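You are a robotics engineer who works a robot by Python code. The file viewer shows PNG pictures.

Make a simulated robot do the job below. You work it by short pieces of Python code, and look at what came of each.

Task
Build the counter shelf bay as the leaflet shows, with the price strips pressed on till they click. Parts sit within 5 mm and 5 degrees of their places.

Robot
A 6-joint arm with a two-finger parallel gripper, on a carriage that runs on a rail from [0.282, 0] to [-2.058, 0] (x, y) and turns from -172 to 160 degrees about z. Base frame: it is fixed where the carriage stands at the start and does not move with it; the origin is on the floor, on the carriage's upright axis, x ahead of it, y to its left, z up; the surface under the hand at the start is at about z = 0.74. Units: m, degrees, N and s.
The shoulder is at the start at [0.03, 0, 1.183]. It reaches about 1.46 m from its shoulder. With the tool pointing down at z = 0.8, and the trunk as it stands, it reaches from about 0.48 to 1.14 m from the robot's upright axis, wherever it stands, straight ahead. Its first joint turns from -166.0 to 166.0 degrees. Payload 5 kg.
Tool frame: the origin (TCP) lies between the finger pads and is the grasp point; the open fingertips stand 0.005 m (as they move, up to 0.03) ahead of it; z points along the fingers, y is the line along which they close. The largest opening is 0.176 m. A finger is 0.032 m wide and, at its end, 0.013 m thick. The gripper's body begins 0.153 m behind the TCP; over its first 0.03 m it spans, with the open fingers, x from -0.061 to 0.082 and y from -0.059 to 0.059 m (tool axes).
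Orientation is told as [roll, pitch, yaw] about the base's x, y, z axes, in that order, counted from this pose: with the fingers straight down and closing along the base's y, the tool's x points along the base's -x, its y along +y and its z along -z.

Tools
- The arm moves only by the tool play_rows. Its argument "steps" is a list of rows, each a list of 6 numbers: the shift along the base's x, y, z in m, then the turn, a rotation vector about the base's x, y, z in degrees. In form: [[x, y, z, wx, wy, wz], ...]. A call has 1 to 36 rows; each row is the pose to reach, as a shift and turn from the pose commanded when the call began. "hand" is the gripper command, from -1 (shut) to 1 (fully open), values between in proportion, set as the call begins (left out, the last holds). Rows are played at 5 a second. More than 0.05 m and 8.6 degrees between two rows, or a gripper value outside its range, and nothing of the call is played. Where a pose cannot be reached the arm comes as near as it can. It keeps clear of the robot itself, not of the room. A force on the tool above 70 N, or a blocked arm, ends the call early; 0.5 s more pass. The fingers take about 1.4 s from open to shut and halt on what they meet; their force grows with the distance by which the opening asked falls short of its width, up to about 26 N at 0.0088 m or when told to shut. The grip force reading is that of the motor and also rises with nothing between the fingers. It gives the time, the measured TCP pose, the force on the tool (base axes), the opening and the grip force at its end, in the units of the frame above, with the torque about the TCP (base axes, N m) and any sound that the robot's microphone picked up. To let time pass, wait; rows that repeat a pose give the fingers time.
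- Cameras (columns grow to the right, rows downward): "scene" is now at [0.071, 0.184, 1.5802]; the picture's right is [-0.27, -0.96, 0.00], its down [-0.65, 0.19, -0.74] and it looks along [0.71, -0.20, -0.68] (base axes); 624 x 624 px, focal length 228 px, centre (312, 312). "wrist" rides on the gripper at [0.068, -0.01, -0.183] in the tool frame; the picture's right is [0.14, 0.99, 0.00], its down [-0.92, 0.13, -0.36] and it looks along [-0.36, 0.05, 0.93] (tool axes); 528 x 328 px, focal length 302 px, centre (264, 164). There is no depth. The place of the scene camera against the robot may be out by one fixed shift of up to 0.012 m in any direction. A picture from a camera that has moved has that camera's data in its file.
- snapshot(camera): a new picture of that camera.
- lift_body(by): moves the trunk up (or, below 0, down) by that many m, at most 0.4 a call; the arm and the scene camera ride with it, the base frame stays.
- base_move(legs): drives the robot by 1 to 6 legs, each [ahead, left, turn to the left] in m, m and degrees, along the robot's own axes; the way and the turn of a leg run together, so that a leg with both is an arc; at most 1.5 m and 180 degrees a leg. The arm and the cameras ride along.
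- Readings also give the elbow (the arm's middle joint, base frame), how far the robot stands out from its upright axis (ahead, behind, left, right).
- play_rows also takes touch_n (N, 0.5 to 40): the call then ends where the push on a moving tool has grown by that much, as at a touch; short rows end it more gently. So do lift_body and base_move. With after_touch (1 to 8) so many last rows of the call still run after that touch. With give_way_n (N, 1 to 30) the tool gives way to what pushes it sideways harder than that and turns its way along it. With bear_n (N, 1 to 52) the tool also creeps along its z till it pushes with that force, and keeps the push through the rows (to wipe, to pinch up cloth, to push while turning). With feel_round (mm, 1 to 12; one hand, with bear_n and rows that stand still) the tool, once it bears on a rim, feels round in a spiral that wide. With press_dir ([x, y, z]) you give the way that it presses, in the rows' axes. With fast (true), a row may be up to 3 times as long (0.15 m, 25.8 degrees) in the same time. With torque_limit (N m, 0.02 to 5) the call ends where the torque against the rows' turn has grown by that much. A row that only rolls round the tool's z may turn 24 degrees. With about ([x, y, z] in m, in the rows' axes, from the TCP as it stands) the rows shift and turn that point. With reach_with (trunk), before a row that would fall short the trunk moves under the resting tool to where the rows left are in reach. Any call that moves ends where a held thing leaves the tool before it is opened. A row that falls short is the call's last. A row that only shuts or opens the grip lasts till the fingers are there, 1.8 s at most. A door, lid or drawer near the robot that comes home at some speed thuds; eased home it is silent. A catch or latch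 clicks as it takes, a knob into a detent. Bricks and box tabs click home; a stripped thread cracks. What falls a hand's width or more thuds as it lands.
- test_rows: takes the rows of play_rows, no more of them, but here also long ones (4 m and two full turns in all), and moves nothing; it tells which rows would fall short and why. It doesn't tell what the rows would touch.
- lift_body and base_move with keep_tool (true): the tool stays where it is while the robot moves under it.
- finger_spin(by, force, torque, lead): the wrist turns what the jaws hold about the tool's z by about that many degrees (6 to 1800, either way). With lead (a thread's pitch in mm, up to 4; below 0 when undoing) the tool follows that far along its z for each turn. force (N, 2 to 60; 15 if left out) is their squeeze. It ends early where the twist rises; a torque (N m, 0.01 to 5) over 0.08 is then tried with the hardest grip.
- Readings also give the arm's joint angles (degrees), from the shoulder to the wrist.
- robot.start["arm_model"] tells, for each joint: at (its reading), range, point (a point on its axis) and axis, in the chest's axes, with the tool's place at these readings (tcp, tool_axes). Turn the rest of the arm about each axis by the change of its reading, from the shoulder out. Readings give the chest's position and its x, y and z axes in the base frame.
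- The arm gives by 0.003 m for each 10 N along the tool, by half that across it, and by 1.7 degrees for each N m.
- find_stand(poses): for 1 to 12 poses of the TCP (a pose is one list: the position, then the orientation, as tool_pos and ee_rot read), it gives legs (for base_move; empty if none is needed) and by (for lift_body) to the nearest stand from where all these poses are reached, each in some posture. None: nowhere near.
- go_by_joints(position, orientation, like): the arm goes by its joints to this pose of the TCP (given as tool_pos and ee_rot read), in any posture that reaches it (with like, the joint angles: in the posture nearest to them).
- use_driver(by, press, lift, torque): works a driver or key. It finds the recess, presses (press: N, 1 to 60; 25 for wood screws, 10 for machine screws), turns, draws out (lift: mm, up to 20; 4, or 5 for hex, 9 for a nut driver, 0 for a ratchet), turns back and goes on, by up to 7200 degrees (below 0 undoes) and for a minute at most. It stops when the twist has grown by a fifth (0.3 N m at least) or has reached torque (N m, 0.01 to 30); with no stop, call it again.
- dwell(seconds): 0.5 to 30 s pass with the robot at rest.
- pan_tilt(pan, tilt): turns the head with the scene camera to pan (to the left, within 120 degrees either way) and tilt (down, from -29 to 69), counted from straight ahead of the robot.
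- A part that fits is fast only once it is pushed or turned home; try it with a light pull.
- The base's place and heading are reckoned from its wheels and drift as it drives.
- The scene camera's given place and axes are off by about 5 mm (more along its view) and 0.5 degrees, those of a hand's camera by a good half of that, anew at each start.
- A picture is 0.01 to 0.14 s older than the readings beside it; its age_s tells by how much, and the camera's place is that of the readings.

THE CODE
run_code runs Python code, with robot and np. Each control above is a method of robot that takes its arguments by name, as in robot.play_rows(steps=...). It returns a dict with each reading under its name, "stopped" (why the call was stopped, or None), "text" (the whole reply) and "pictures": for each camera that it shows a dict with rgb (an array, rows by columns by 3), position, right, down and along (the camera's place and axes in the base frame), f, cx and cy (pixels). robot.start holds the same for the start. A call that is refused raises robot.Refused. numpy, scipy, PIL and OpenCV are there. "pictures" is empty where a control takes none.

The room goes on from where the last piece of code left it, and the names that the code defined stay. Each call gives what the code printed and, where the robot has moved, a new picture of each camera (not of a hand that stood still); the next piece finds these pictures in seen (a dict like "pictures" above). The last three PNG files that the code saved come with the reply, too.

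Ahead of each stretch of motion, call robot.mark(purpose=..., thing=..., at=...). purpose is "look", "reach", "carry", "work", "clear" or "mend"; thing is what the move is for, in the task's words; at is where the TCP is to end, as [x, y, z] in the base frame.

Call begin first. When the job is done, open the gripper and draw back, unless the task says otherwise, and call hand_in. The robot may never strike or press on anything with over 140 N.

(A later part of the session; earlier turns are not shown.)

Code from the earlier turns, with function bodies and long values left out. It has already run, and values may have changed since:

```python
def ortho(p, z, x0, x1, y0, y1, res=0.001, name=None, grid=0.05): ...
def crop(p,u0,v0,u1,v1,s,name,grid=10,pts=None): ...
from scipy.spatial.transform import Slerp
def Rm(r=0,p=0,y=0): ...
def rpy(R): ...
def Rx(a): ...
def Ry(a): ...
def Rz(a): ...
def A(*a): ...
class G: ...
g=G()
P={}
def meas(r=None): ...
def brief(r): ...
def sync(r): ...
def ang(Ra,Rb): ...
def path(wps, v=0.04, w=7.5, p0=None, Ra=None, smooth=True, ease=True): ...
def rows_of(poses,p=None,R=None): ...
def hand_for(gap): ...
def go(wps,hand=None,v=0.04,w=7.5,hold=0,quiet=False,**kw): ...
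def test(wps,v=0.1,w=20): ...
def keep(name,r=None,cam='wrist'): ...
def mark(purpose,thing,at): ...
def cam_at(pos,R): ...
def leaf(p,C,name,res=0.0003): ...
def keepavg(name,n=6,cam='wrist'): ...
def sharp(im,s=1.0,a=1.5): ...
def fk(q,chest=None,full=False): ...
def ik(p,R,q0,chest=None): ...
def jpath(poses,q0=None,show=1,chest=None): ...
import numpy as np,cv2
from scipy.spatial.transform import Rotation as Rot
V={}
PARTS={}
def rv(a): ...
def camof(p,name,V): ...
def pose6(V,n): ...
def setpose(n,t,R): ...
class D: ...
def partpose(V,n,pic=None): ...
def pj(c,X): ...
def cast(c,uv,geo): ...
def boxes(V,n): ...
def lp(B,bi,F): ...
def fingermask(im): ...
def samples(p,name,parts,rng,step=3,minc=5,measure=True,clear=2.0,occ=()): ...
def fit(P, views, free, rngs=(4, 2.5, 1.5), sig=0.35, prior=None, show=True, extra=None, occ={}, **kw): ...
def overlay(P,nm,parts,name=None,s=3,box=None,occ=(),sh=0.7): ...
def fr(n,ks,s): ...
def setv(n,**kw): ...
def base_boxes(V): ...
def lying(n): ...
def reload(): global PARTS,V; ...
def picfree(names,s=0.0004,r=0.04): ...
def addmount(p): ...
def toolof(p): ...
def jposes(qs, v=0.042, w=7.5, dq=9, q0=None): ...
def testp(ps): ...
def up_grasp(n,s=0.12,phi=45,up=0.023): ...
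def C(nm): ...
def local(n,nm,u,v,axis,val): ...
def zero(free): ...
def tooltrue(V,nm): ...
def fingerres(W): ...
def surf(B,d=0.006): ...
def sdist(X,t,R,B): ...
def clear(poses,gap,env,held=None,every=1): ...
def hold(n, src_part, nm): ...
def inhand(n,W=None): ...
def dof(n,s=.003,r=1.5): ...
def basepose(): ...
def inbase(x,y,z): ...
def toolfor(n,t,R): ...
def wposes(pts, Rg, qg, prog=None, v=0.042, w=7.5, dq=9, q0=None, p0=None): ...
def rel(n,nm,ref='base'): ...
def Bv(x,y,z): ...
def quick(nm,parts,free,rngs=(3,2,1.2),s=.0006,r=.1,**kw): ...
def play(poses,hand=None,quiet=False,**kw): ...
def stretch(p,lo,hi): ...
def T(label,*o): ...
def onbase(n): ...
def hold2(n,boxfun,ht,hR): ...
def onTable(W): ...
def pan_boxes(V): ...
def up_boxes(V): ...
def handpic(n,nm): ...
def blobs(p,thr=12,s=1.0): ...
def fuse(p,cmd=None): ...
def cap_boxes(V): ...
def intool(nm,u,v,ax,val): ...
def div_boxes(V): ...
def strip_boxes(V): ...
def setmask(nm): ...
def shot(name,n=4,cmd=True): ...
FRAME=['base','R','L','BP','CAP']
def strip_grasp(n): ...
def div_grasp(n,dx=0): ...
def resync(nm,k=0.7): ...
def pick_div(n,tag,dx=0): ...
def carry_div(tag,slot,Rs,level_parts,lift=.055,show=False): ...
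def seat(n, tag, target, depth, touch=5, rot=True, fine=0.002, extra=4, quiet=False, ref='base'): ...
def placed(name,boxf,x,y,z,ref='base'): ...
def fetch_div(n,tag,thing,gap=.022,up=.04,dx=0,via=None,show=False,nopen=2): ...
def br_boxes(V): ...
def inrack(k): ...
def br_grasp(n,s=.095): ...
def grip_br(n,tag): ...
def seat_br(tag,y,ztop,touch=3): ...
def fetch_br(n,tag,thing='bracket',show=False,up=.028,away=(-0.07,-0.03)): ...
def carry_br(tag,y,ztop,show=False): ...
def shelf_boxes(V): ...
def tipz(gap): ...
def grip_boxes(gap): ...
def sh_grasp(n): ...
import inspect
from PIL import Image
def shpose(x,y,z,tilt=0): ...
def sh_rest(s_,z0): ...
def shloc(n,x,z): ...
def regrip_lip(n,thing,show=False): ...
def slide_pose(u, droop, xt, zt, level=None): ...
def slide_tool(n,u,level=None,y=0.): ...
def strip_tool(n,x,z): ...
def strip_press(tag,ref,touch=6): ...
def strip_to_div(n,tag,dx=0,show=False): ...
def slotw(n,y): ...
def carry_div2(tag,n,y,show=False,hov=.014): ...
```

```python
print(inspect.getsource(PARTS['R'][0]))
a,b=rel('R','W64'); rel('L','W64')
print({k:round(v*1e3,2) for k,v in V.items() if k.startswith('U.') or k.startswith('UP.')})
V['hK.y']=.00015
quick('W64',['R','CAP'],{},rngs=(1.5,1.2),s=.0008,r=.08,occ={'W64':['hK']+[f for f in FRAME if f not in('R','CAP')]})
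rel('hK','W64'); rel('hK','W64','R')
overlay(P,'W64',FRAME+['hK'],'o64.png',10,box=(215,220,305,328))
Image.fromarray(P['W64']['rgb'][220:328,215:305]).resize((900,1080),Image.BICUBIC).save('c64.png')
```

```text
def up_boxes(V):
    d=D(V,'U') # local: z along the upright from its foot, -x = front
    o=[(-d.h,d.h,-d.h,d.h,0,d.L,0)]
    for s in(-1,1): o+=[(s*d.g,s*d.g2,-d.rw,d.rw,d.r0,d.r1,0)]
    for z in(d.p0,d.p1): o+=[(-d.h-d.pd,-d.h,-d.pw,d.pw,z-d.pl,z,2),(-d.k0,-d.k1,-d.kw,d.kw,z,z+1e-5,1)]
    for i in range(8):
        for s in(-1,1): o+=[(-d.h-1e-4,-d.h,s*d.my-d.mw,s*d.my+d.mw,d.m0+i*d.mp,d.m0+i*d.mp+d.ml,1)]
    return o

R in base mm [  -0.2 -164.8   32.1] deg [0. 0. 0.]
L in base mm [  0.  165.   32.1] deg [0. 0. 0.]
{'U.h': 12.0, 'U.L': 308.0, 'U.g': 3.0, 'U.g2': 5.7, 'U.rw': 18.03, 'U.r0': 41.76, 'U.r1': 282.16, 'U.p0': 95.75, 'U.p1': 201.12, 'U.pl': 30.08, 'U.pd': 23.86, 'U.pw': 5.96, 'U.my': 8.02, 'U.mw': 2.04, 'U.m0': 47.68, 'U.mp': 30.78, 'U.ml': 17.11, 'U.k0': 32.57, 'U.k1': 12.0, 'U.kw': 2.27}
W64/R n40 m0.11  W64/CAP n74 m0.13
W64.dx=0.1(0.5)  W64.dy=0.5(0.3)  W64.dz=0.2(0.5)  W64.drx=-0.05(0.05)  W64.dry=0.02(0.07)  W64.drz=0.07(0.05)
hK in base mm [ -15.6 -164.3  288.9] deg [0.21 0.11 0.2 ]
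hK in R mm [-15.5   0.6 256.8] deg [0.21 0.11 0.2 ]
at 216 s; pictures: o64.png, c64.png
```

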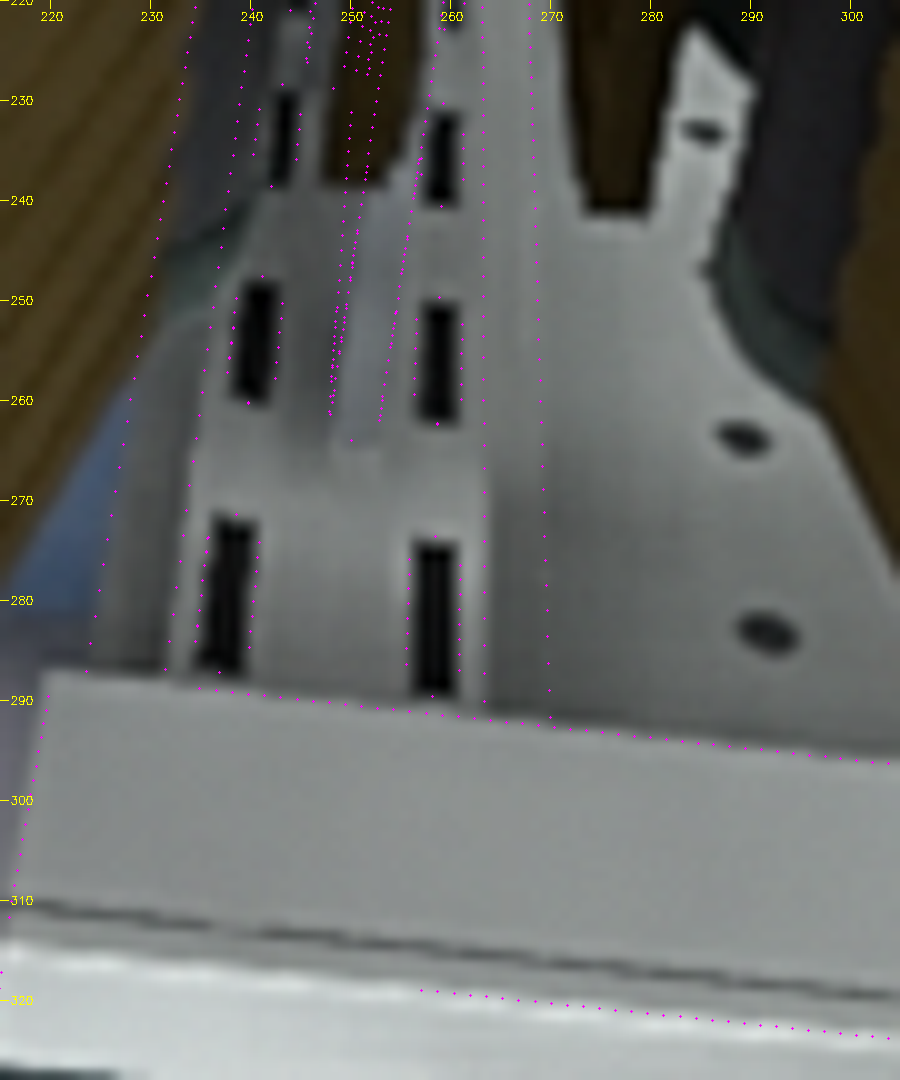

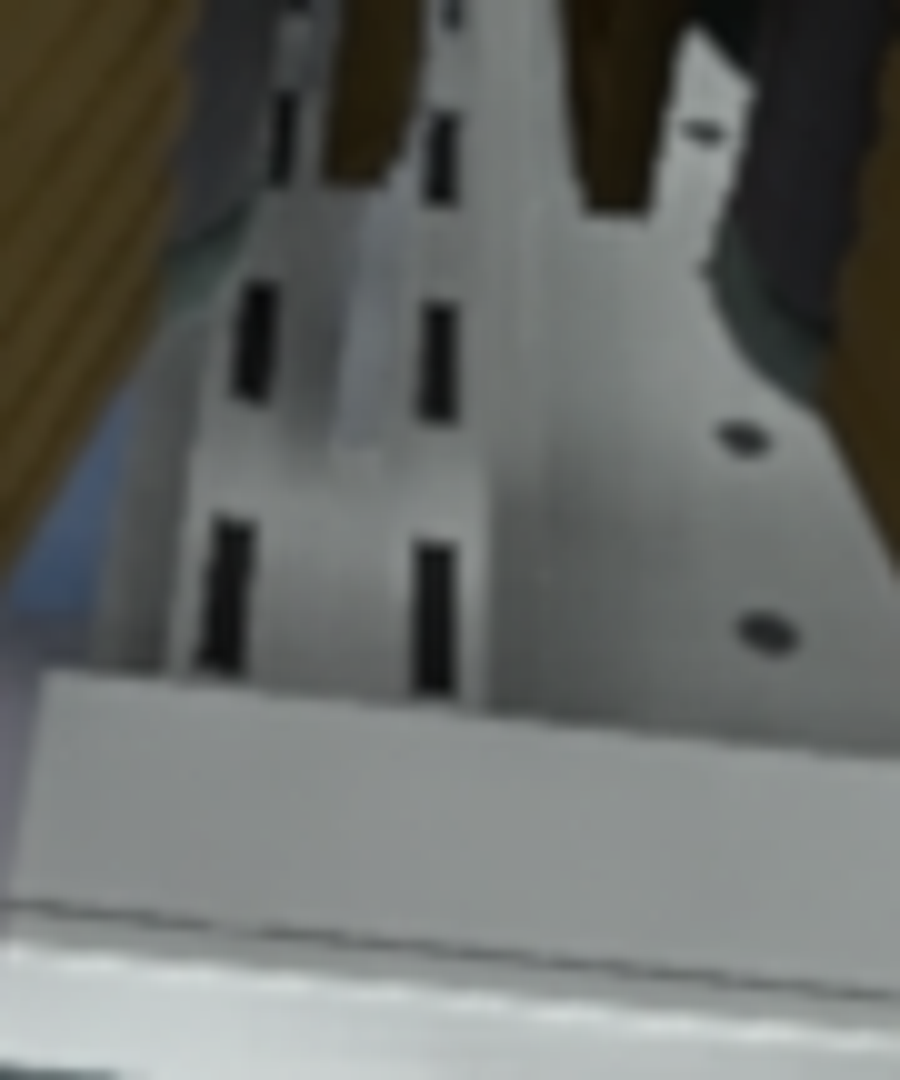

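```python
V['hK.x']=.0017
def tang(tag,ref):
    t,R=partpose(V,'hK',tag);tr,Rr=partpose(V,ref,tag);q=Rr.T@(t+R@A(-.01,0,-.05)-tr)*1e3
    q=q-A(-22.2,0,201.1);print('tang foot off the pocket mouth, mm',np.round(q,2));return q
q=tang('W64','R')
r=go([(g.p+Bv(-q[0],-q[1]*.8,-2),None,.002),(g.p+Bv(-q[0],-q[1]*.8,-q[2]+1.5),None,.002)],hold=1,touch_n=4)
shot('W65',cmd=not r['stopped'])
quick('W65',['R','CAP'],{},rngs=(2,1.5,1.2),s=.0008,r=.08,occ={'W65':['hK']+[f for f in FRAME if f not in('R','CAP')]})
rel('hK','W65','R');q=tang('W65','R')
```

```text
tang foot off the pocket mouth, mm [-3.05  0.72  5.77]
time 217.0 | tool_pos [0.918, -0.2343, 1.0385] | ee_rot [0.3, 0.3, -3.2] | force [0.5, 0.3, -1.0] | torque [0.02, 0.04, 0.01] | f_gap 0.0041 | f_force 22.3 | joint angles [18.8, 33.0, 0.0, 107.0, 0.2, 40.3, -15.8]
   >> joints allow a turn about the tool's z of: [180.0, -150.0]
W65 measured minus commanded: mm [ 0.  -0.2 -0.3] deg [0.28 0.09 0.16]
W65/R n43 m0.08  W65/CAP n71 m0.12
W65.dx=0.2(0.5)  W65.dy=0.3(0.3)  W65.dz=0.3(0.5)  W65.drx=-0.03(0.05)  W65.dry=0.01(0.07)  W65.drz=0.03(0.05)
hK in R mm [-11.9  -0.2 252.4] deg [0.24 0.12 0.19]
tang foot off the pocket mouth, mm [ 0.17 -0.03  1.27]
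at 217 s; pictures: scene, wrist
```

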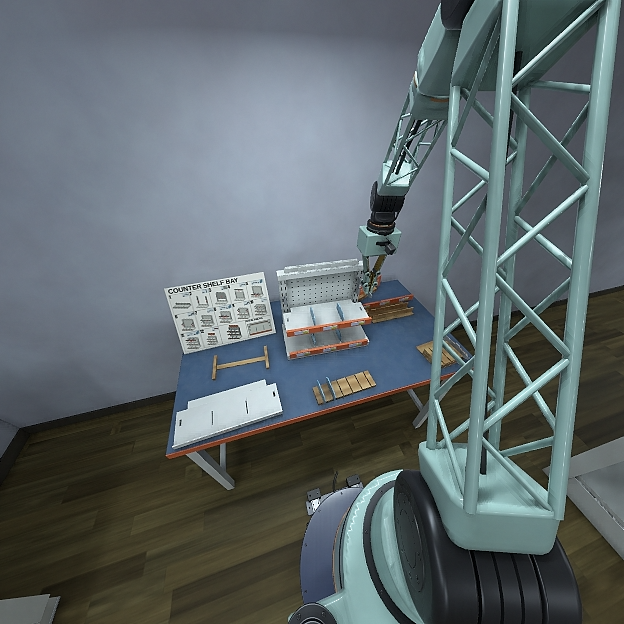

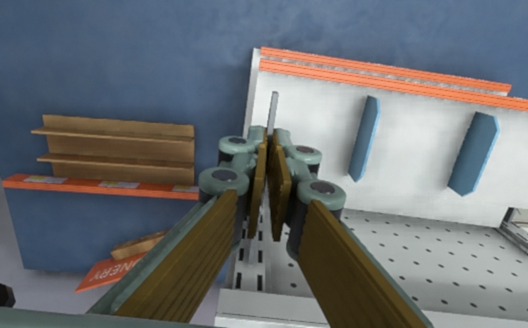

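```python
def sink_br(q,touch=3):
    p0=g.p.copy();dz=q[2]+28
    r=go([(p0+Bv(0,0,-7),None,.0015),(p0+Bv(0,0,-dz+3),None,.004),(p0+Bv(0,0,-dz-4),None,.002)],touch_n=touch)
    print('went down %.1f of %.1f'%((p0[2]-meas()[0][2])*1e3,dz));return r
r=sink_br(q)
shot('W66',cmd=False)
quick('W66',['R','CAP','H0'],{},rngs=(3,2,1.2),s=.0012,r=.08,occ={'W66':['hK']+[f for f in FRAME if f not in('R','CAP','H0')]})
rel('hK','W66');q=tang('W66','R')
```

```text
time 220.2 | tool_pos [0.9188, -0.2339, 1.0091] | ee_rot [0.3, 0.3, -3.2] | force [0.6, 0.4, 0.1] | torque [0.02, 0.02, -0.05] | f_gap 0.0041 | f_force 21.4 | joint angles [18.8, 34.9, 0.0, 107.9, 0.2, 37.5, -15.9]
   >> joints allow a turn about the tool's z of: [180.0, -150.0]
   >> stopped in row 14: the force on the tool changed by as much as was asked; the commanded pose now lies on the row's line, as far along as the tool got
went down 30.0 of 29.3
W66 measured minus commanded: mm [ 0.1 -0.6 -0.5] deg [0.29 0.08 0.15]
W66/R n67 m0.13  W66/H0 n78 m0.11
W66.dx=0.6(0.4)  W66.dy=0.7(0.3)  W66.dz=0.2(0.4)  W66.drx=-0.16(0.04)  W66.dry=0.08(0.07)  W66.drz=0.11(0.05)
hK in base mm [ -11.9 -165.2  254. ] deg [0.12 0.16 0.26]
tang foot off the pocket mouth, mm [  0.33  -0.34 -29.13]
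at 220 s; pictures: scene, wrist
```

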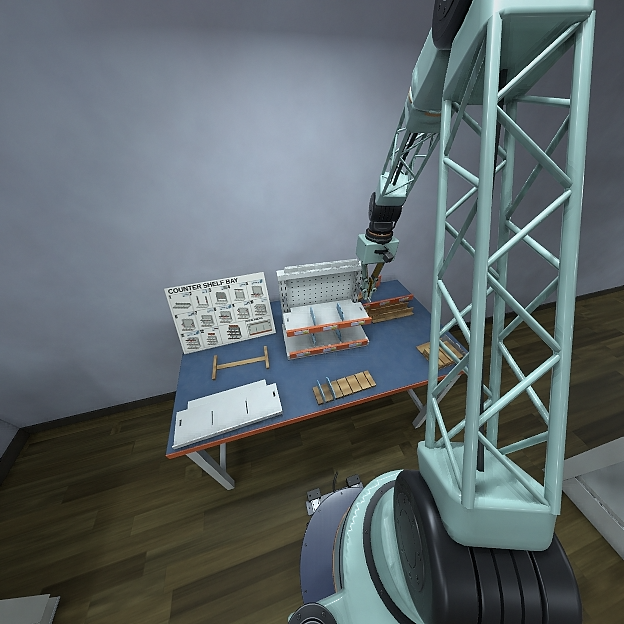

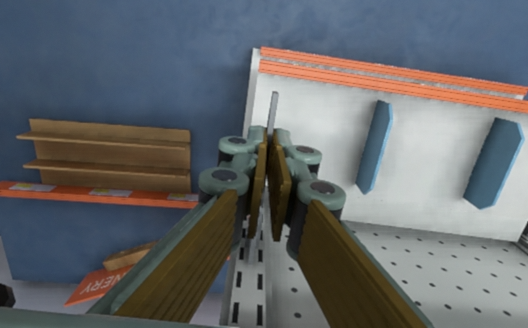

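```python
placed('K2',br_boxes,-.0123,-.1651,.255); V['K2.rz']=.25
V['b3.x']+=.0015
fetch_br('b3','W67',show=True)
```

```text
0 [ 0.919 -0.233  1.009] [-0.  0. -3.] [ 19.  35. 108.  -0.  37. -15.] d1  
4 [ 0.877 -0.25   1.042] [-0.  0. -3.] [ 21.  31. 112.  -0.  38. -18.] d4  
8 [ 0.79  -0.382  0.978] [ 0. -1.  1.] [ 35.  34. 116.   1.  29. -36.] d5  
12 [ 0.719 -0.527  0.896] [ 0. -2.  5.] [ 48.  42. 113.   5.  24. -58.] d5  
16 [ 0.681 -0.602  0.83 ] [ 0. -3.  6.] [ 54.  49. 108.   6.  22. -66.] d2  
18 [ 0.681 -0.602  0.808] [ 0. -3.  6.] [ 54.  50. 108.   7.  20. -66.] d0  
0 g:8 K2 | 1 g:8 K2 | 2 g:8 K2 | 3 g:9 K2 | 4 g:17 K2 | 5 g:29 K2 | 6 g:61 K2 | 7 g:92 K2 | 8 g:131 K2 | 9 g:153 rackb | 10 g:130 rackb | 11 g:110 rackb | 12 g:77 b3 | 13 g:50 b3 | 14 g:34 b3 | 15 g:23 b3 | 16 g:8 b3 | 17 g:6 rackb | 18 g:1 rackb
at 220 s; pictures: none, as the robot has not moved
```

```python
fetch_br('b3','W67')
quick('W67',['hK'],{'hK.x':.002,'hK.y':.0004,'hK.rz':.3},rngs=(3,2,1.2),s=.00003,r=.005)
print(inhand('hK')[0]*1e3)
overlay(P,'W67',['hK'],'o67.png',5,box=(190,70,330,280))
carry_br('W68',.165,.255,show=True)
```

```text
time 225.7 | tool_pos [0.6806, -0.6038, 0.8071] | ee_rot [0.1, -2.7, 5.7] | force [-0.3, -0.1, 0.9] | torque [-0.01, -0.01, -0.05] | f_gap 0.004 | f_force 22.0 | joint angles [54.2, 50.6, 0.0, 107.9, 6.7, 20.4, -66.2]
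   >> mean force: [-0.19, -0.3, -0.1]
   >> joints allow a turn about the tool's z of: [240.0, -100.0]
W67 measured minus commanded: mm [-0.2 -0.4 -0.4] deg [ 0.1  -0.07  0.  ]
in hand [-95.199    0.      14.5286] 0.08131198024217154
W67/hK n27 m0.09
hK.x=-0.7(0.2)  hK.y=0.0(0.1)  hK.rz=0.07(0.06)  W67.dx=-0.0(0.0)  W67.dy=0.0(0.0)  W67.dz=-0.0(0.0)  W67.drx=-0.00(0.00)  W67.dry=-0.00(0.00)  W67.drz=-0.00(0.00)
[-94.4638   0.1379  14.5276]
0 [ 0.681 -0.602  0.822] [ 0. -3.  6.] [ 54.  49. 108.   6.  21. -66.] d1  
4 [ 0.698 -0.505  0.928] [ 0. -3.  5.] [ 48.  38. 117.   5.  24. -58.] d3  
8 [ 0.726 -0.337  0.992] [ 0. -1.  1.] [ 35.  29. 126.   2.  24. -37.] d6  
12 [ 0.759 -0.169  1.049] [ 0. -0. -3.] [ 18.  22. 129.   0.  29. -14.] d5  
16 [ 0.832 -0.002  1.049] [ 0. -0. -3.] [  0.  25. 123.  -0.  32.   3.] d4  
20 [0.917 0.098 1.045] [ 0. -0. -3.] [ -8.  30. 112.  -0.  38.  12.] d3  
22 [0.938 0.097 1.044] [ 0. -0. -3.] [ -8.  32. 109.  -0.  39.  11.] d1  
0 g:16 rackb h:7 rackb | 1 g:40 rackb h:12 rackb | 2 g:68 rackb h:39 rackb | 3 g:97 rackb h:69 rackb | 4 g:122 rackb h:95 rackb | 5 g:138 rackb h:113 rackb | 6 g:157 rackb h:139 rackb | 7 g:176 S1 h:137 S1 | 8 g:150 S1 h:99 S1 | 9 g:133 K2 h:68 S1 | 10 g:121 K2 h:48 K2 | 11 g:117 K2 h:38 K2 | 12 g:115 K2 h:58 K2 | 13 g:123 K2 h:52 D2 | 14 g:121 D2 h:56 D2 | 15 g:113 D3 h:60 D3 | 16 g:100 D3 h:46 D3 | 17 g:95 D3 h:60 D3 | 18 g:109 D3 h:49 L | 19 g:108 S1 h:28 L | 20 g:90 L h:8 L | 21 g:76 L h:6 L | 22 g:71 L h:3 L
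23 every row is in reach
at 226 s; pictures: scene, wrist, o67.png
```

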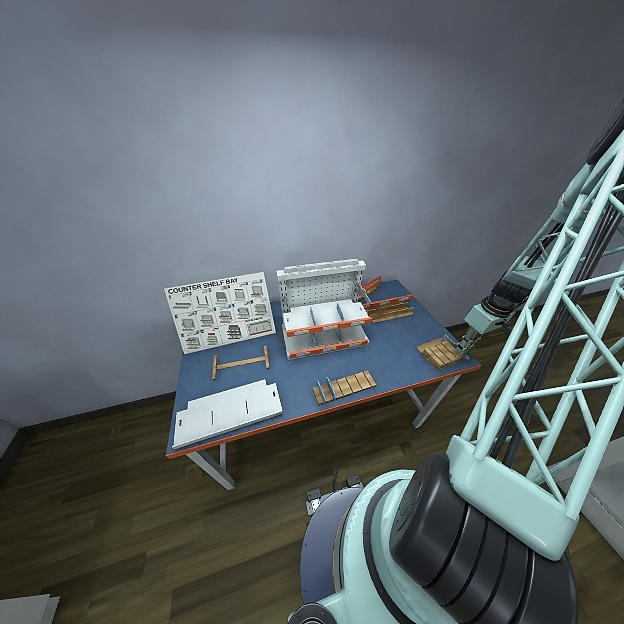

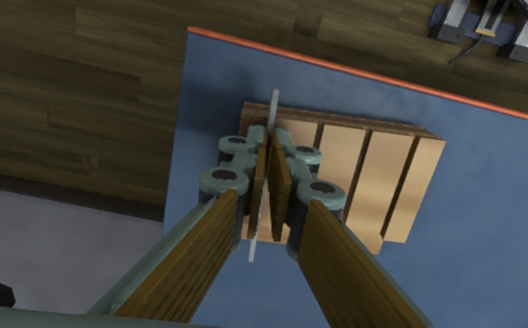

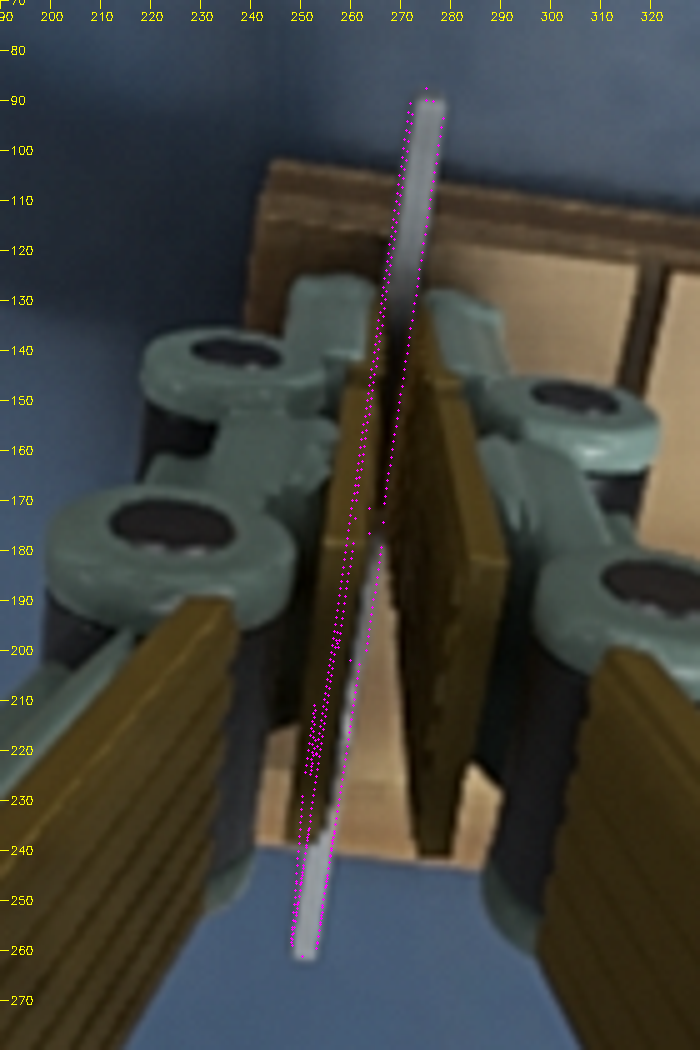

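```python
V['hK.x']-=.0002
carry_br('W68',.165,.255)
quick('W68',['L','CAP'],{},rngs=(2.5,1.5,1.2),s=.0008,r=.08,occ={'W68':['hK']+[f for f in FRAME if f not in('L','CAP')]})
rel('hK','W68','L');q=tang('W68','L')
overlay(P,'W68',FRAME+['hK'],'o68.png',10,box=(215,220,305,328))
```

```text
time 230.7 | tool_pos [0.9374, 0.0961, 1.0424] | ee_rot [-0.1, 0.0, -3.3] | force [-0.6, -0.8, -1.4] | torque [0.04, 0.09, 0.0] | f_gap 0.004 | f_force 22.0 | joint angles [-7.8, 31.8, 0.0, 108.9, 0.0, 39.2, 11.2]
   >> joints allow a turn about the tool's z of: [160.0, -180.0]
W68 measured minus commanded: mm [ 0.1 -0.2 -0.5] deg [-0.03  0.04  0.02]
W68/L n50 m0.10  W68/CAP n123 m0.15
W68.dx=-0.3(0.5)  W68.dy=0.5(0.3)  W68.dz=1.2(0.3)  W68.drx=0.00(0.05)  W68.dry=0.02(0.07)  W68.drz=-0.03(0.05)
hK in L mm [-15.3   0.2 257.5] deg [-0.03  0.06 -0.01]
tang foot off the pocket mouth, mm [-3.18  0.18  6.41]
at 231 s; pictures: scene, wrist, o68.png
```

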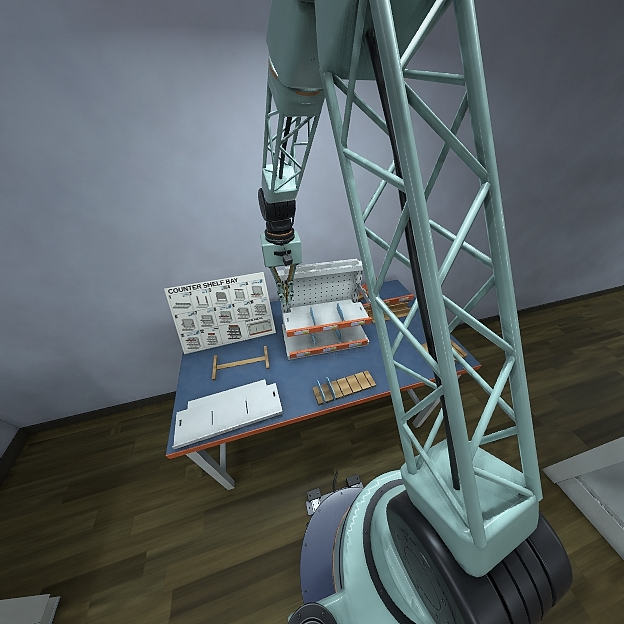

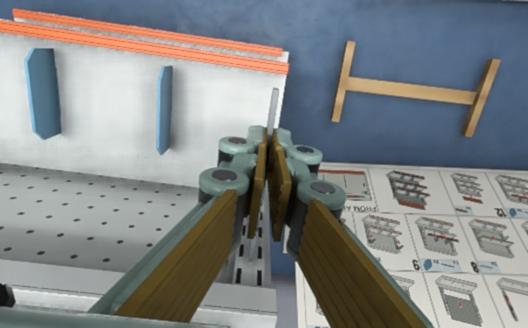

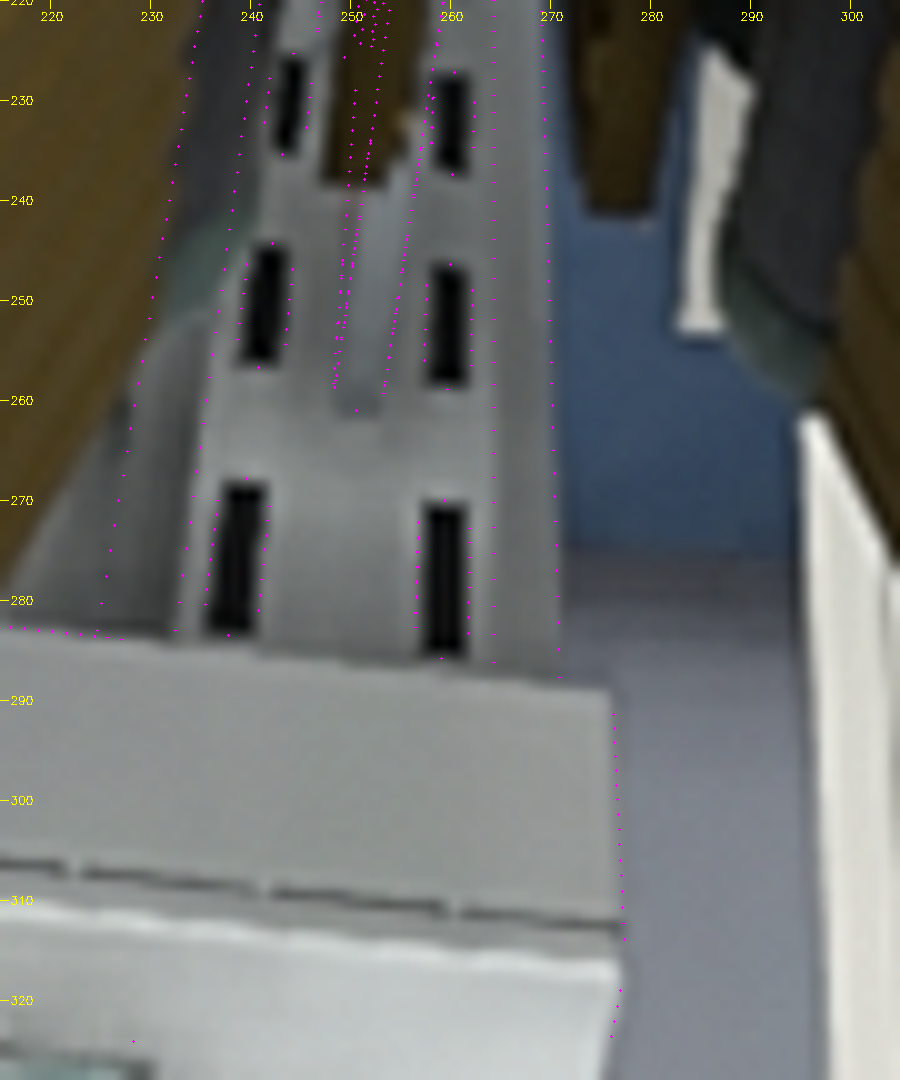

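```python
r=go([(g.p+Bv(-q[0],-q[1]*.6,-2),None,.002),(g.p+Bv(-q[0],-q[1]*.6,-q[2]+2),None,.002)],hold=1,touch_n=4)
shot('W69',cmd=not r['stopped'])
quick('W69',['L','CAP'],{},rngs=(2,1.5,1.2),s=.0008,r=.08,occ={'W69':['hK']+[f for f in FRAME if f not in('L','CAP')]})
rel('hK','W69','L');q=tang('W69','L')
if abs(q[1])<.25 and -.3<q[0]<.5 and not r['stopped']:
    r=sink_br(q)
    shot('W70',cmd=False)
    quick('W70',['L','CAP','H0'],{},rngs=(3,2,1.2),s=.0012,r=.08,occ={'W70':['hK']+[f for f in FRAME if f not in('L','CAP','H0')]})
    rel('hK','W70');q=tang('W70','L')
```

```text
time 232.1 | tool_pos [0.9395, 0.0957, 1.0378] | ee_rot [0.0, -0.1, -3.5] | force [-0.6, -0.1, -1.7] | torque [0.0, 0.08, -0.03] | f_gap 0.004 | f_force 21.6 | joint angles [-7.8, 32.2, 0.0, 108.8, -0.1, 38.9, 11.3]
   >> joints allow a turn about the tool's z of: [160.0, -180.0]
W69 measured minus commanded: mm [-0.4 -0.1 -0.5] deg [-0.01 -0.   -0.08]
W69/L n45 m0.09  W69/CAP n116 m0.16
W69.dx=-0.7(0.5)  W69.dy=0.7(0.3)  W69.dz=1.0(0.3)  W69.drx=-0.07(0.05)  W69.dry=0.04(0.07)  W69.drz=0.08(0.05)
hK in L mm [-13.1   0.3 252.9] deg [-0.08  0.03 -0.  ]
tang foot off the pocket mouth, mm [-0.93  0.23  1.83]
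at 232 s; pictures: scene, wrist
```

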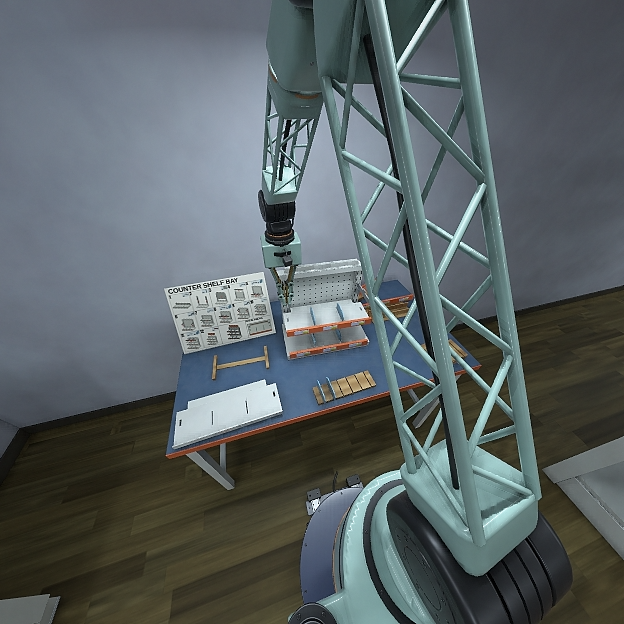

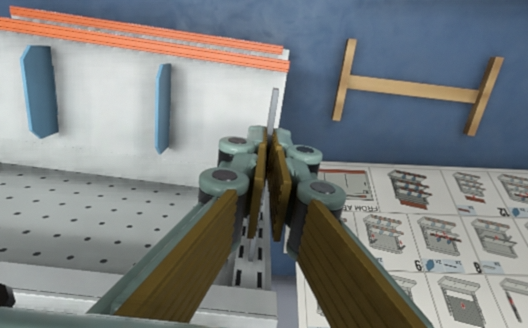

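```python
p0=g.p+Bv(.75,-.15,0);dz=q[2]+28;z0=g.p[2]
r=go([(p0+Bv(0,0,-.5),None,.0006),(p0+Bv(0,0,-7),None,.0015),(p0+Bv(0,0,-dz+3),None,.004),(p0+Bv(0,0,-dz-4),None,.002)],touch_n=3.5)
print('went down %.1f of %.1f'%((z0-meas()[0][2])*1e3,dz))
shot('W70',cmd=False)
quick('W70',['L','CAP','H0'],{},rngs=(3,2,1.2),s=.0012,r=.08,occ={'W70':['hK']+[f for f in FRAME if f not in('L','CAP','H0')]})
rel('hK','W70');q=tang('W70','L')
```

```text
time 233.6 | tool_pos [0.9396, 0.0965, 1.0372] | ee_rot [0.1, 0.0, -3.4] | force [-1.0, 0.3, -1.6] | torque [0.06, 0.16, 0.02] | f_gap 0.004 | f_force 22.1 | joint angles [-7.7, 32.4, 0.0, 108.7, 0.1, 38.9, 10.9]
   >> joints allow a turn about the tool's z of: [160.0, -180.0]
   >> stopped in row 5: the force on the tool changed by as much as was asked; the commanded pose now lies on the row's line, as far along as the tool got
went down 1.9 of 29.8
W70 measured minus commanded: mm [-1.4 -0.3 -0.4] deg [0.11 0.02 0.05]
W70/L n47 m0.14  W70/CAP n94 m0.12  W70/H0 n84 m0.11
W70.dx=-1.0(0.5)  W70.dy=0.7(0.3)  W70.dz=1.2(0.2)  W70.drx=-0.22(0.05)  W70.dry=0.07(0.06)  W70.drz=0.08(0.05)
hK in base mm [-13.6 164.6 283.2] deg [-0.12  0.08  0.13]
tang foot off the pocket mouth, mm [-1.49 -0.55  0.06]
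at 234 s; pictures: scene, wrist
```

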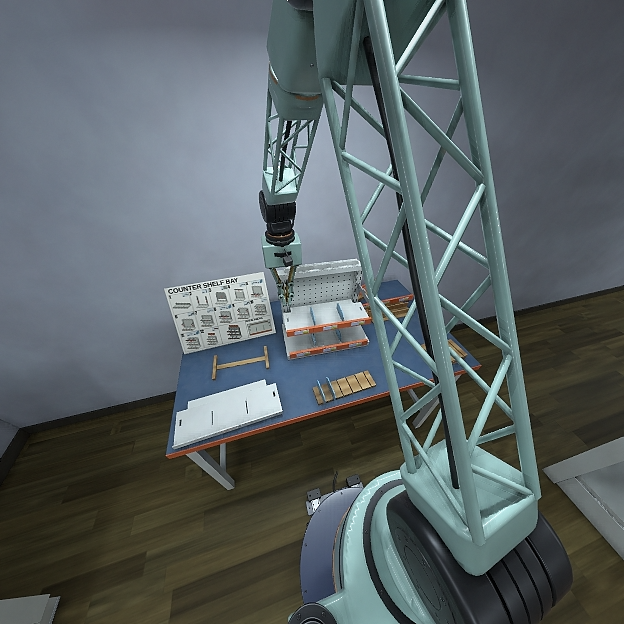

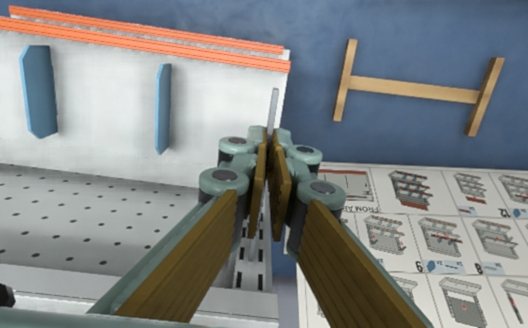

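```python
r=robot.dwell(seconds=0.5); print(r['wrist_force'],r['wrist_torque'])
shot('W71',n=8,cmd=False)
quick('W71',['L','CAP'],{},rngs=(3,2,1.2),s=.0012,r=.08,occ={'W71':['hK']+[f for f in FRAME if f not in('L','CAP')]})
rel('hK','W71','L');q=tang('W71','L')
# direct comparison: dark slot centres on the upright against the hand-fixed bracket
import cv2
def cen(img,u,v,w=5,h=9):
    a=img[v-h:v+h+1,u-w:u+w+1].astype(float).mean(2);m=np.clip(np.percentile(a,75)*.8-a,0,None);yy,xx=np.mgrid[-h:h+1,-w:w+1];return u+(m*xx).sum()/m.sum(),v+(m*yy).sum()/m.sum()
ims=[]
for tg in('W65','W66','W69','W71'):
    ims.append(cv2.resize(P[tg]['rgb'][215:310,225:280],None,fx=7,fy=7,interpolation=cv2.INTER_CUBIC))
Image.fromarray(np.hstack(ims)).save('cmp.png')
```

```text
[-2.3, 0.8, -0.5] [0.03, 0.1, 0.01]
W71 measured minus commanded: mm [-1.4 -0.3 -0.4] deg [0.1  0.02 0.04]
W71/L n47 m0.11  W71/CAP n97 m0.16
W71.dx=-0.9(0.5)  W71.dy=0.4(0.3)  W71.dz=1.0(0.4)  W71.drx=-0.15(0.05)  W71.dry=0.03(0.07)  W71.drz=0.11(0.05)
hK in L mm [-13.4  -0.4 251. ] deg [-0.06  0.05  0.15]
tang foot off the pocket mouth, mm [-1.24 -0.43 -0.05]
at 234 s; pictures: scene, wrist, cmp.png
```

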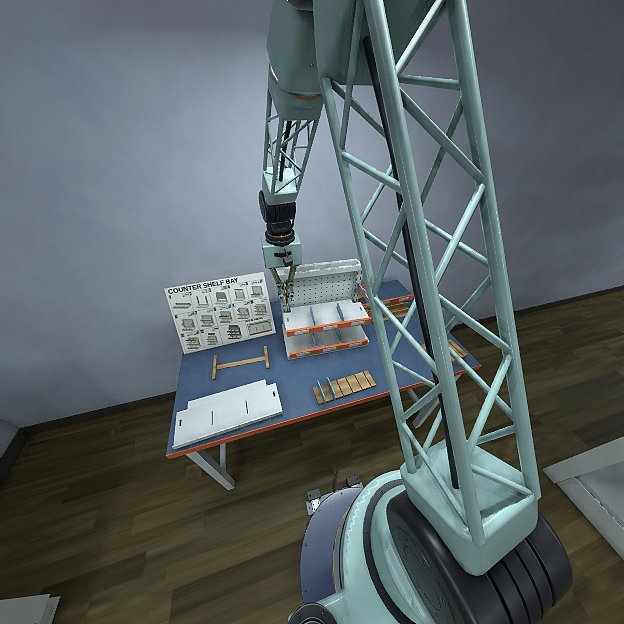

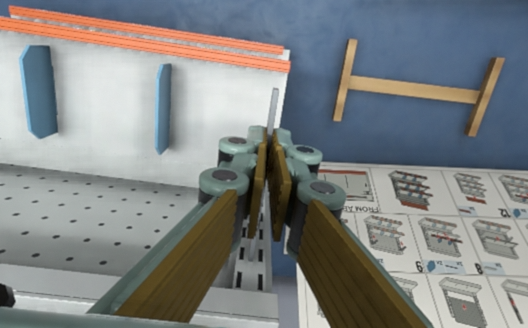

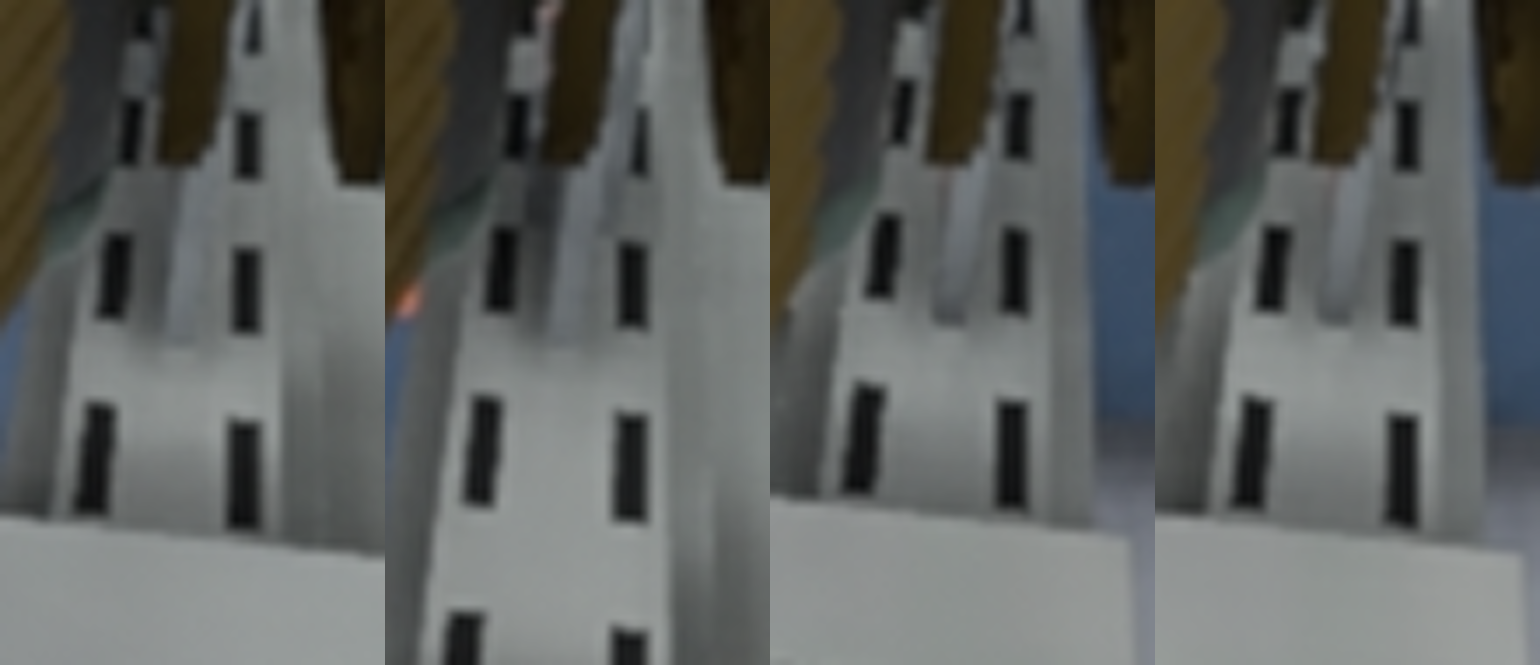

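```python
p0=g.p.copy();z0=meas()[0][2];Rk=g.R
mark('mend','bracket',p0+Bv(0,0,-28))
offs=[(-.3,.2,0),(-.4,.4,-.3),(-.4,.6,-.7),(-.4,.7,-1.2),(-.4,.5,-2),(-.4,.4,-3.5),(-.4,.4,-5.5),(-.4,.4,-8),(-.4,.4,-12),(-.4,.4,-16),(-.4,.4,-20),(-.4,.4,-24),(-.4,.4,-26),(-.4,.4,-28),(-.4,.4,-30),(-.4,.4,-32)]
r=play([(p0+Bv(*o),Rk) for o in offs],touch_n=3.5)
print('went down %.1f of 28'%((z0-meas()[0][2])*1e3))
shot('W72',cmd=False)
quick('W72',['L','CAP'],{},rngs=(3,2,1.2),s=.0012,r=.08,occ={'W72':['hK']+[f for f in FRAME if f not in('L','CAP')]})
rel('hK','W72');q=tang('W72','L')
```

```text
time 237.8 | tool_pos [0.9389, 0.0964, 1.0084] | ee_rot [0.0, -0.1, -3.4] | force [-1.2, 0.6, 0.2] | torque [0.0, 0.05, 0.02] | f_gap 0.004 | f_force 21.8 | joint angles [-7.8, 34.2, 0.0, 109.7, 0.0, 36.0, 11.1]
   >> joints allow a turn about the tool's z of: [160.0, -180.0]
   >> stopped in row 16: the force on the tool changed by as much as was asked; the commanded pose now lies on the row's line, as far along as the tool got
went down 28.8 of 28
W72 measured minus commanded: mm [-1.5 -1.  -0.2] deg [ 0.01 -0.03  0.04]
W72/L n82 m0.09  W72/CAP n25 m0.11
W72.dx=0.5(0.5)  W72.dy=0.9(0.3)  W72.dz=0.9(0.4)  W72.drx=-0.02(0.05)  W72.dry=-0.00(0.07)  W72.drz=0.02(0.07)
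hK in base mm [-12.4 165.  254.6] deg [-0.01 -0.04  0.07]
tang foot off the pocket mouth, mm [ -0.12   0.02 -28.61]
at 238 s; pictures: scene, wrist
```

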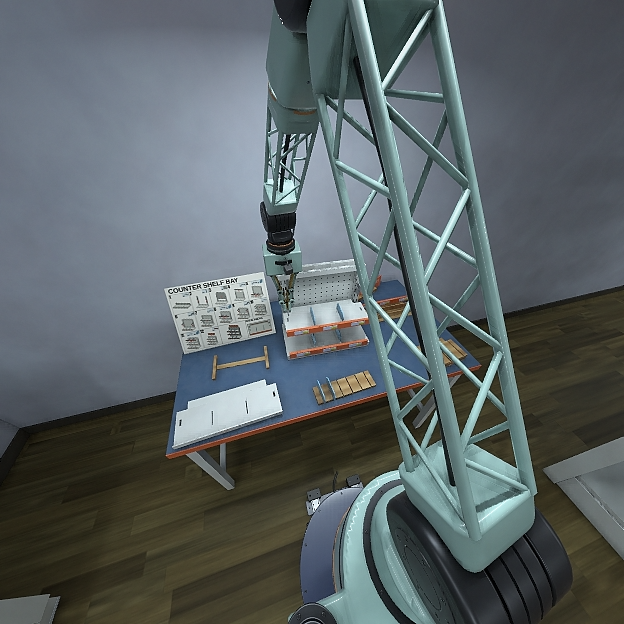

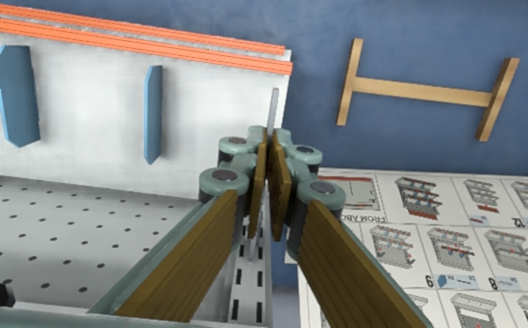

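```python
placed('K3',br_boxes,-.0123,.165,.255)
resync('W72',.7)
def sh_rest2(s_,zt,droop=.65,xt=-82.9):
    t,R=slide_pose(-s_,droop,xt,zt);tb,Rb=partpose(V,'base');return tb+Rb@t,Rb@R
for s_ in (36,38,40,42,44):
  pf,Rf=toolfor('hH',*sh_rest2(s_,253.8))
  print(s_)
  for gp in(.152,.160):
    clear([(pf+Rf@A(0,0,-d),Rf) for d in(0,.012,.025)],gp,FRAME)
pg,Rg=sh_grasp('shB');print(pg,rpy(Rg));pre=pg+[0,0,.06]
p1=g.p.copy();R1=g.R
Rmid=lambda f: Slerp([0,1],Rot.from_matrix([R1,Rg]))(f).as_matrix()
psa=[(p1,R1)]*2+path([(p1+[-.004,0,.028],R1,.016),(p1+[-.05,.025,.036],Rmid(.08),.04)],ease=False)
psb=path([(A(.82,.22,1.0),Rmid(.45)),(pre+[.01,-.02,.03],Rg),(pre,Rg,.025)],v=.04,w=8,p0=psa[-1][0],Ra=psa[-1][1])
jpath(psa+psb,show=2)
clear(psa,.02,FRAME);clear(psb,.172,FRAME+['shB','leaflet']);testp(psa+psb+path([(pg,Rg)],p0=pre,Ra=Rg))
```

```text
36
0 g:8 CAP | 1 g:8 CAP | 2 g:10 CAP
0 g:4 CAP | 1 g:4 CAP | 2 g:6 CAP
38
0 g:10 CAP | 1 g:10 CAP | 2 g:12 CAP
0 g:6 CAP | 1 g:6 CAP | 2 g:8 CAP
40
0 g:12 CAP | 1 g:12 CAP | 2 g:14 CAP
0 g:8 CAP | 1 g:8 CAP | 2 g:10 CAP
42
0 g:14 CAP | 1 g:14 CAP | 2 g:16 CAP
0 g:10 CAP | 1 g:10 CAP | 2 g:12 CAP
44
0 g:16 CAP | 1 g:16 CAP | 2 g:18 CAP
0 g:12 CAP | 1 g:12 CAP | 2 g:14 CAP
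[0.7078 0.3727 0.7615] [ 0.      0.     92.8908]
0 [0.941 0.097 1.009] [ 0. -0. -3.] [ -8.  34. 110.  -0.  36.  11.] d0  
2 [0.939 0.097 1.021] [ 0. -0. -3.] [ -8.  33. 110.  -0.  37.  11.] d1  
4 [0.917 0.107 1.04 ] [-0. -0. -0.] [ -9.  31. 112.  -0.  38.   9.] d2  
6 [0.882 0.133 1.04 ] [-0. -0.  9.] [-12.  29. 115.  -0.  35.   3.] d3  
8 [0.852 0.176 1.02 ] [-0. -0. 24.] [-16.  29. 119.  -0.  32.  -8.] d6  
10 [0.821 0.219 1.001] [-0. -0. 39.] [-20.  30. 121.  -0.  29. -19.] d5  
12 [0.791 0.258 0.958] [-0. -0. 55.] [-25.  33. 124.   0.  23. -30.] d6  
14 [0.761 0.296 0.914] [-0. -0. 70.] [-29.  36. 126.   0.  18. -41.] d5  
16 [0.731 0.335 0.871] [-0. -0. 86.] [-34.  40. 127.   0.  13. -52.] d5  
18 [0.711 0.367 0.83 ] [ 0.  0. 93.] [-37.  44. 127.   0.   9. -55.] d2  
19 [0.708 0.373 0.821] [ 0.  0. 93.] [-38.  45. 126.   0.   9. -55.] d1  
0 g:8 K3 | 1 g:8 K3 | 2 g:8 K3 | 3 g:8 K3 | 4 g:16 K3 | 5 g:20 K3
0 g:59 K3 | 1 g:34 K3 | 2 g:19 K3 | 3 g:16 K3 | 4 g:39 K3 | 5 g:52 K3 | 6 g:79 K3 | 7 g:107 S1 | 8 g:133 S1 | 9 g:112 shB | 10 g:90 shB | 11 g:69 shB | 12 g:50 shB | 13 g:42 shB
22 every row is in reach
at 238 s; pictures: scene, wrist
```

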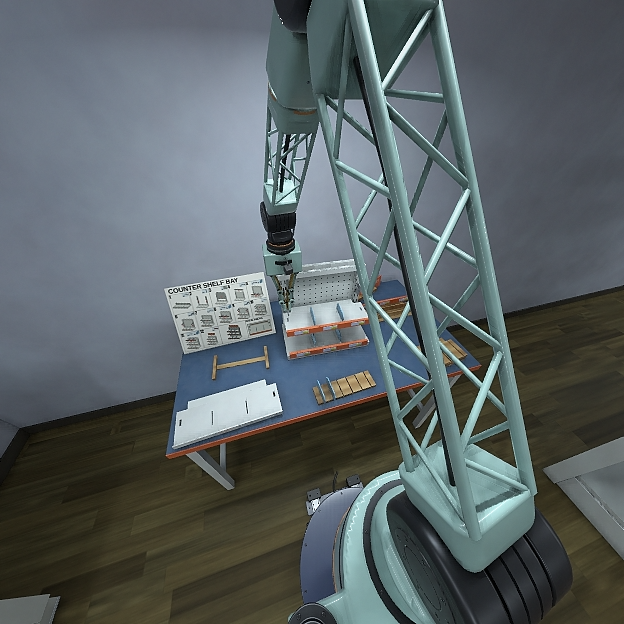

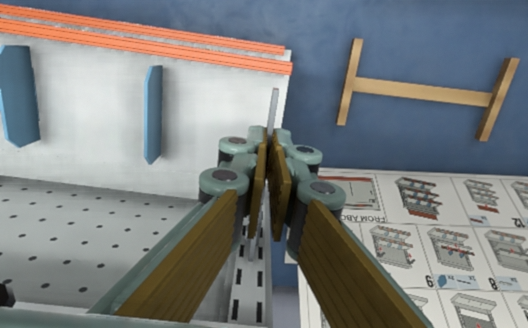

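```python
psb=path([(A(.805,.20,1.02),Rmid(.4)),(pre+[.01,-.02,.03],Rg),(pre,Rg,.025)],v=.04,w=8,p0=psa[-1][0],Ra=psa[-1][1])
for gp in(.06,.12,.172): clear(psb[:8],gp,FRAME)
mark('clear','upper bracket',psa[-1][0])
r=play(psa,hand_for(.02),quiet=True)
if not r['stopped']:
    mark('reach','upper shelf',pg)
    r=play(psb,hand_for(.172))
    shot('W73')
    quick('W73',['shB'],{**fr('shB','x y',.002),**fr('shB','rz',.7)},rngs=(3,2,1.2),s=.0002,r=.04)
    overlay(P,'W73',['shB'],'o73.png',2,box=(0,0,528,328))
```

```text
0 g:17 K3 | 1 g:21 K3 | 2 g:47 K3 | 3 g:72 K3 | 4 g:92 K3 | 5 g:111 K3 | 6 g:128 S1 | 7 g:142 S1
0 g:32 K3 | 1 g:19 K3 | 2 g:22 K3 | 3 g:47 K3 | 4 g:66 K3 | 5 g:81 K3 | 6 g:103 S1 | 7 g:121 S1
0 g:61 K3 | 1 g:41 K3 | 2 g:29 K3 | 3 g:30 K3 | 4 g:48 K3 | 5 g:59 K3 | 6 g:80 K3 | 7 g:107 S1
time 243.1 | tool_pos [0.707, 0.3728, 0.8216] | ee_rot [0.2, 0.3, 92.7] | force [0.0, 0.5, 0.1] | torque [-0.01, 0.01, 0.05] | f_gap 0.1716 | f_force 0.1 | joint angles [-38.1, 44.9, 0.0, 126.2, -0.9, 9.3, -53.8]
   >> joints allow a turn about the tool's z of: [230.0, -120.0]
W73 measured minus commanded: mm [-0.4  0.3 -0.2] deg [-0.31  0.24 -0.14]
W73/shB n572 m0.07
shB.x=710.9(0.3)  shB.y=373.2(0.2)  shB.rz=2.93(0.04)  W73.dx=0.0(0.2)  W73.dy=0.0(0.2)  W73.dz=-0.9(0.1)  W73.drx=-0.09(0.02)  W73.dry=-0.02(0.04)  W73.drz=-0.00(0.04)
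at 243 s; pictures: scene, wrist, o73.png
```

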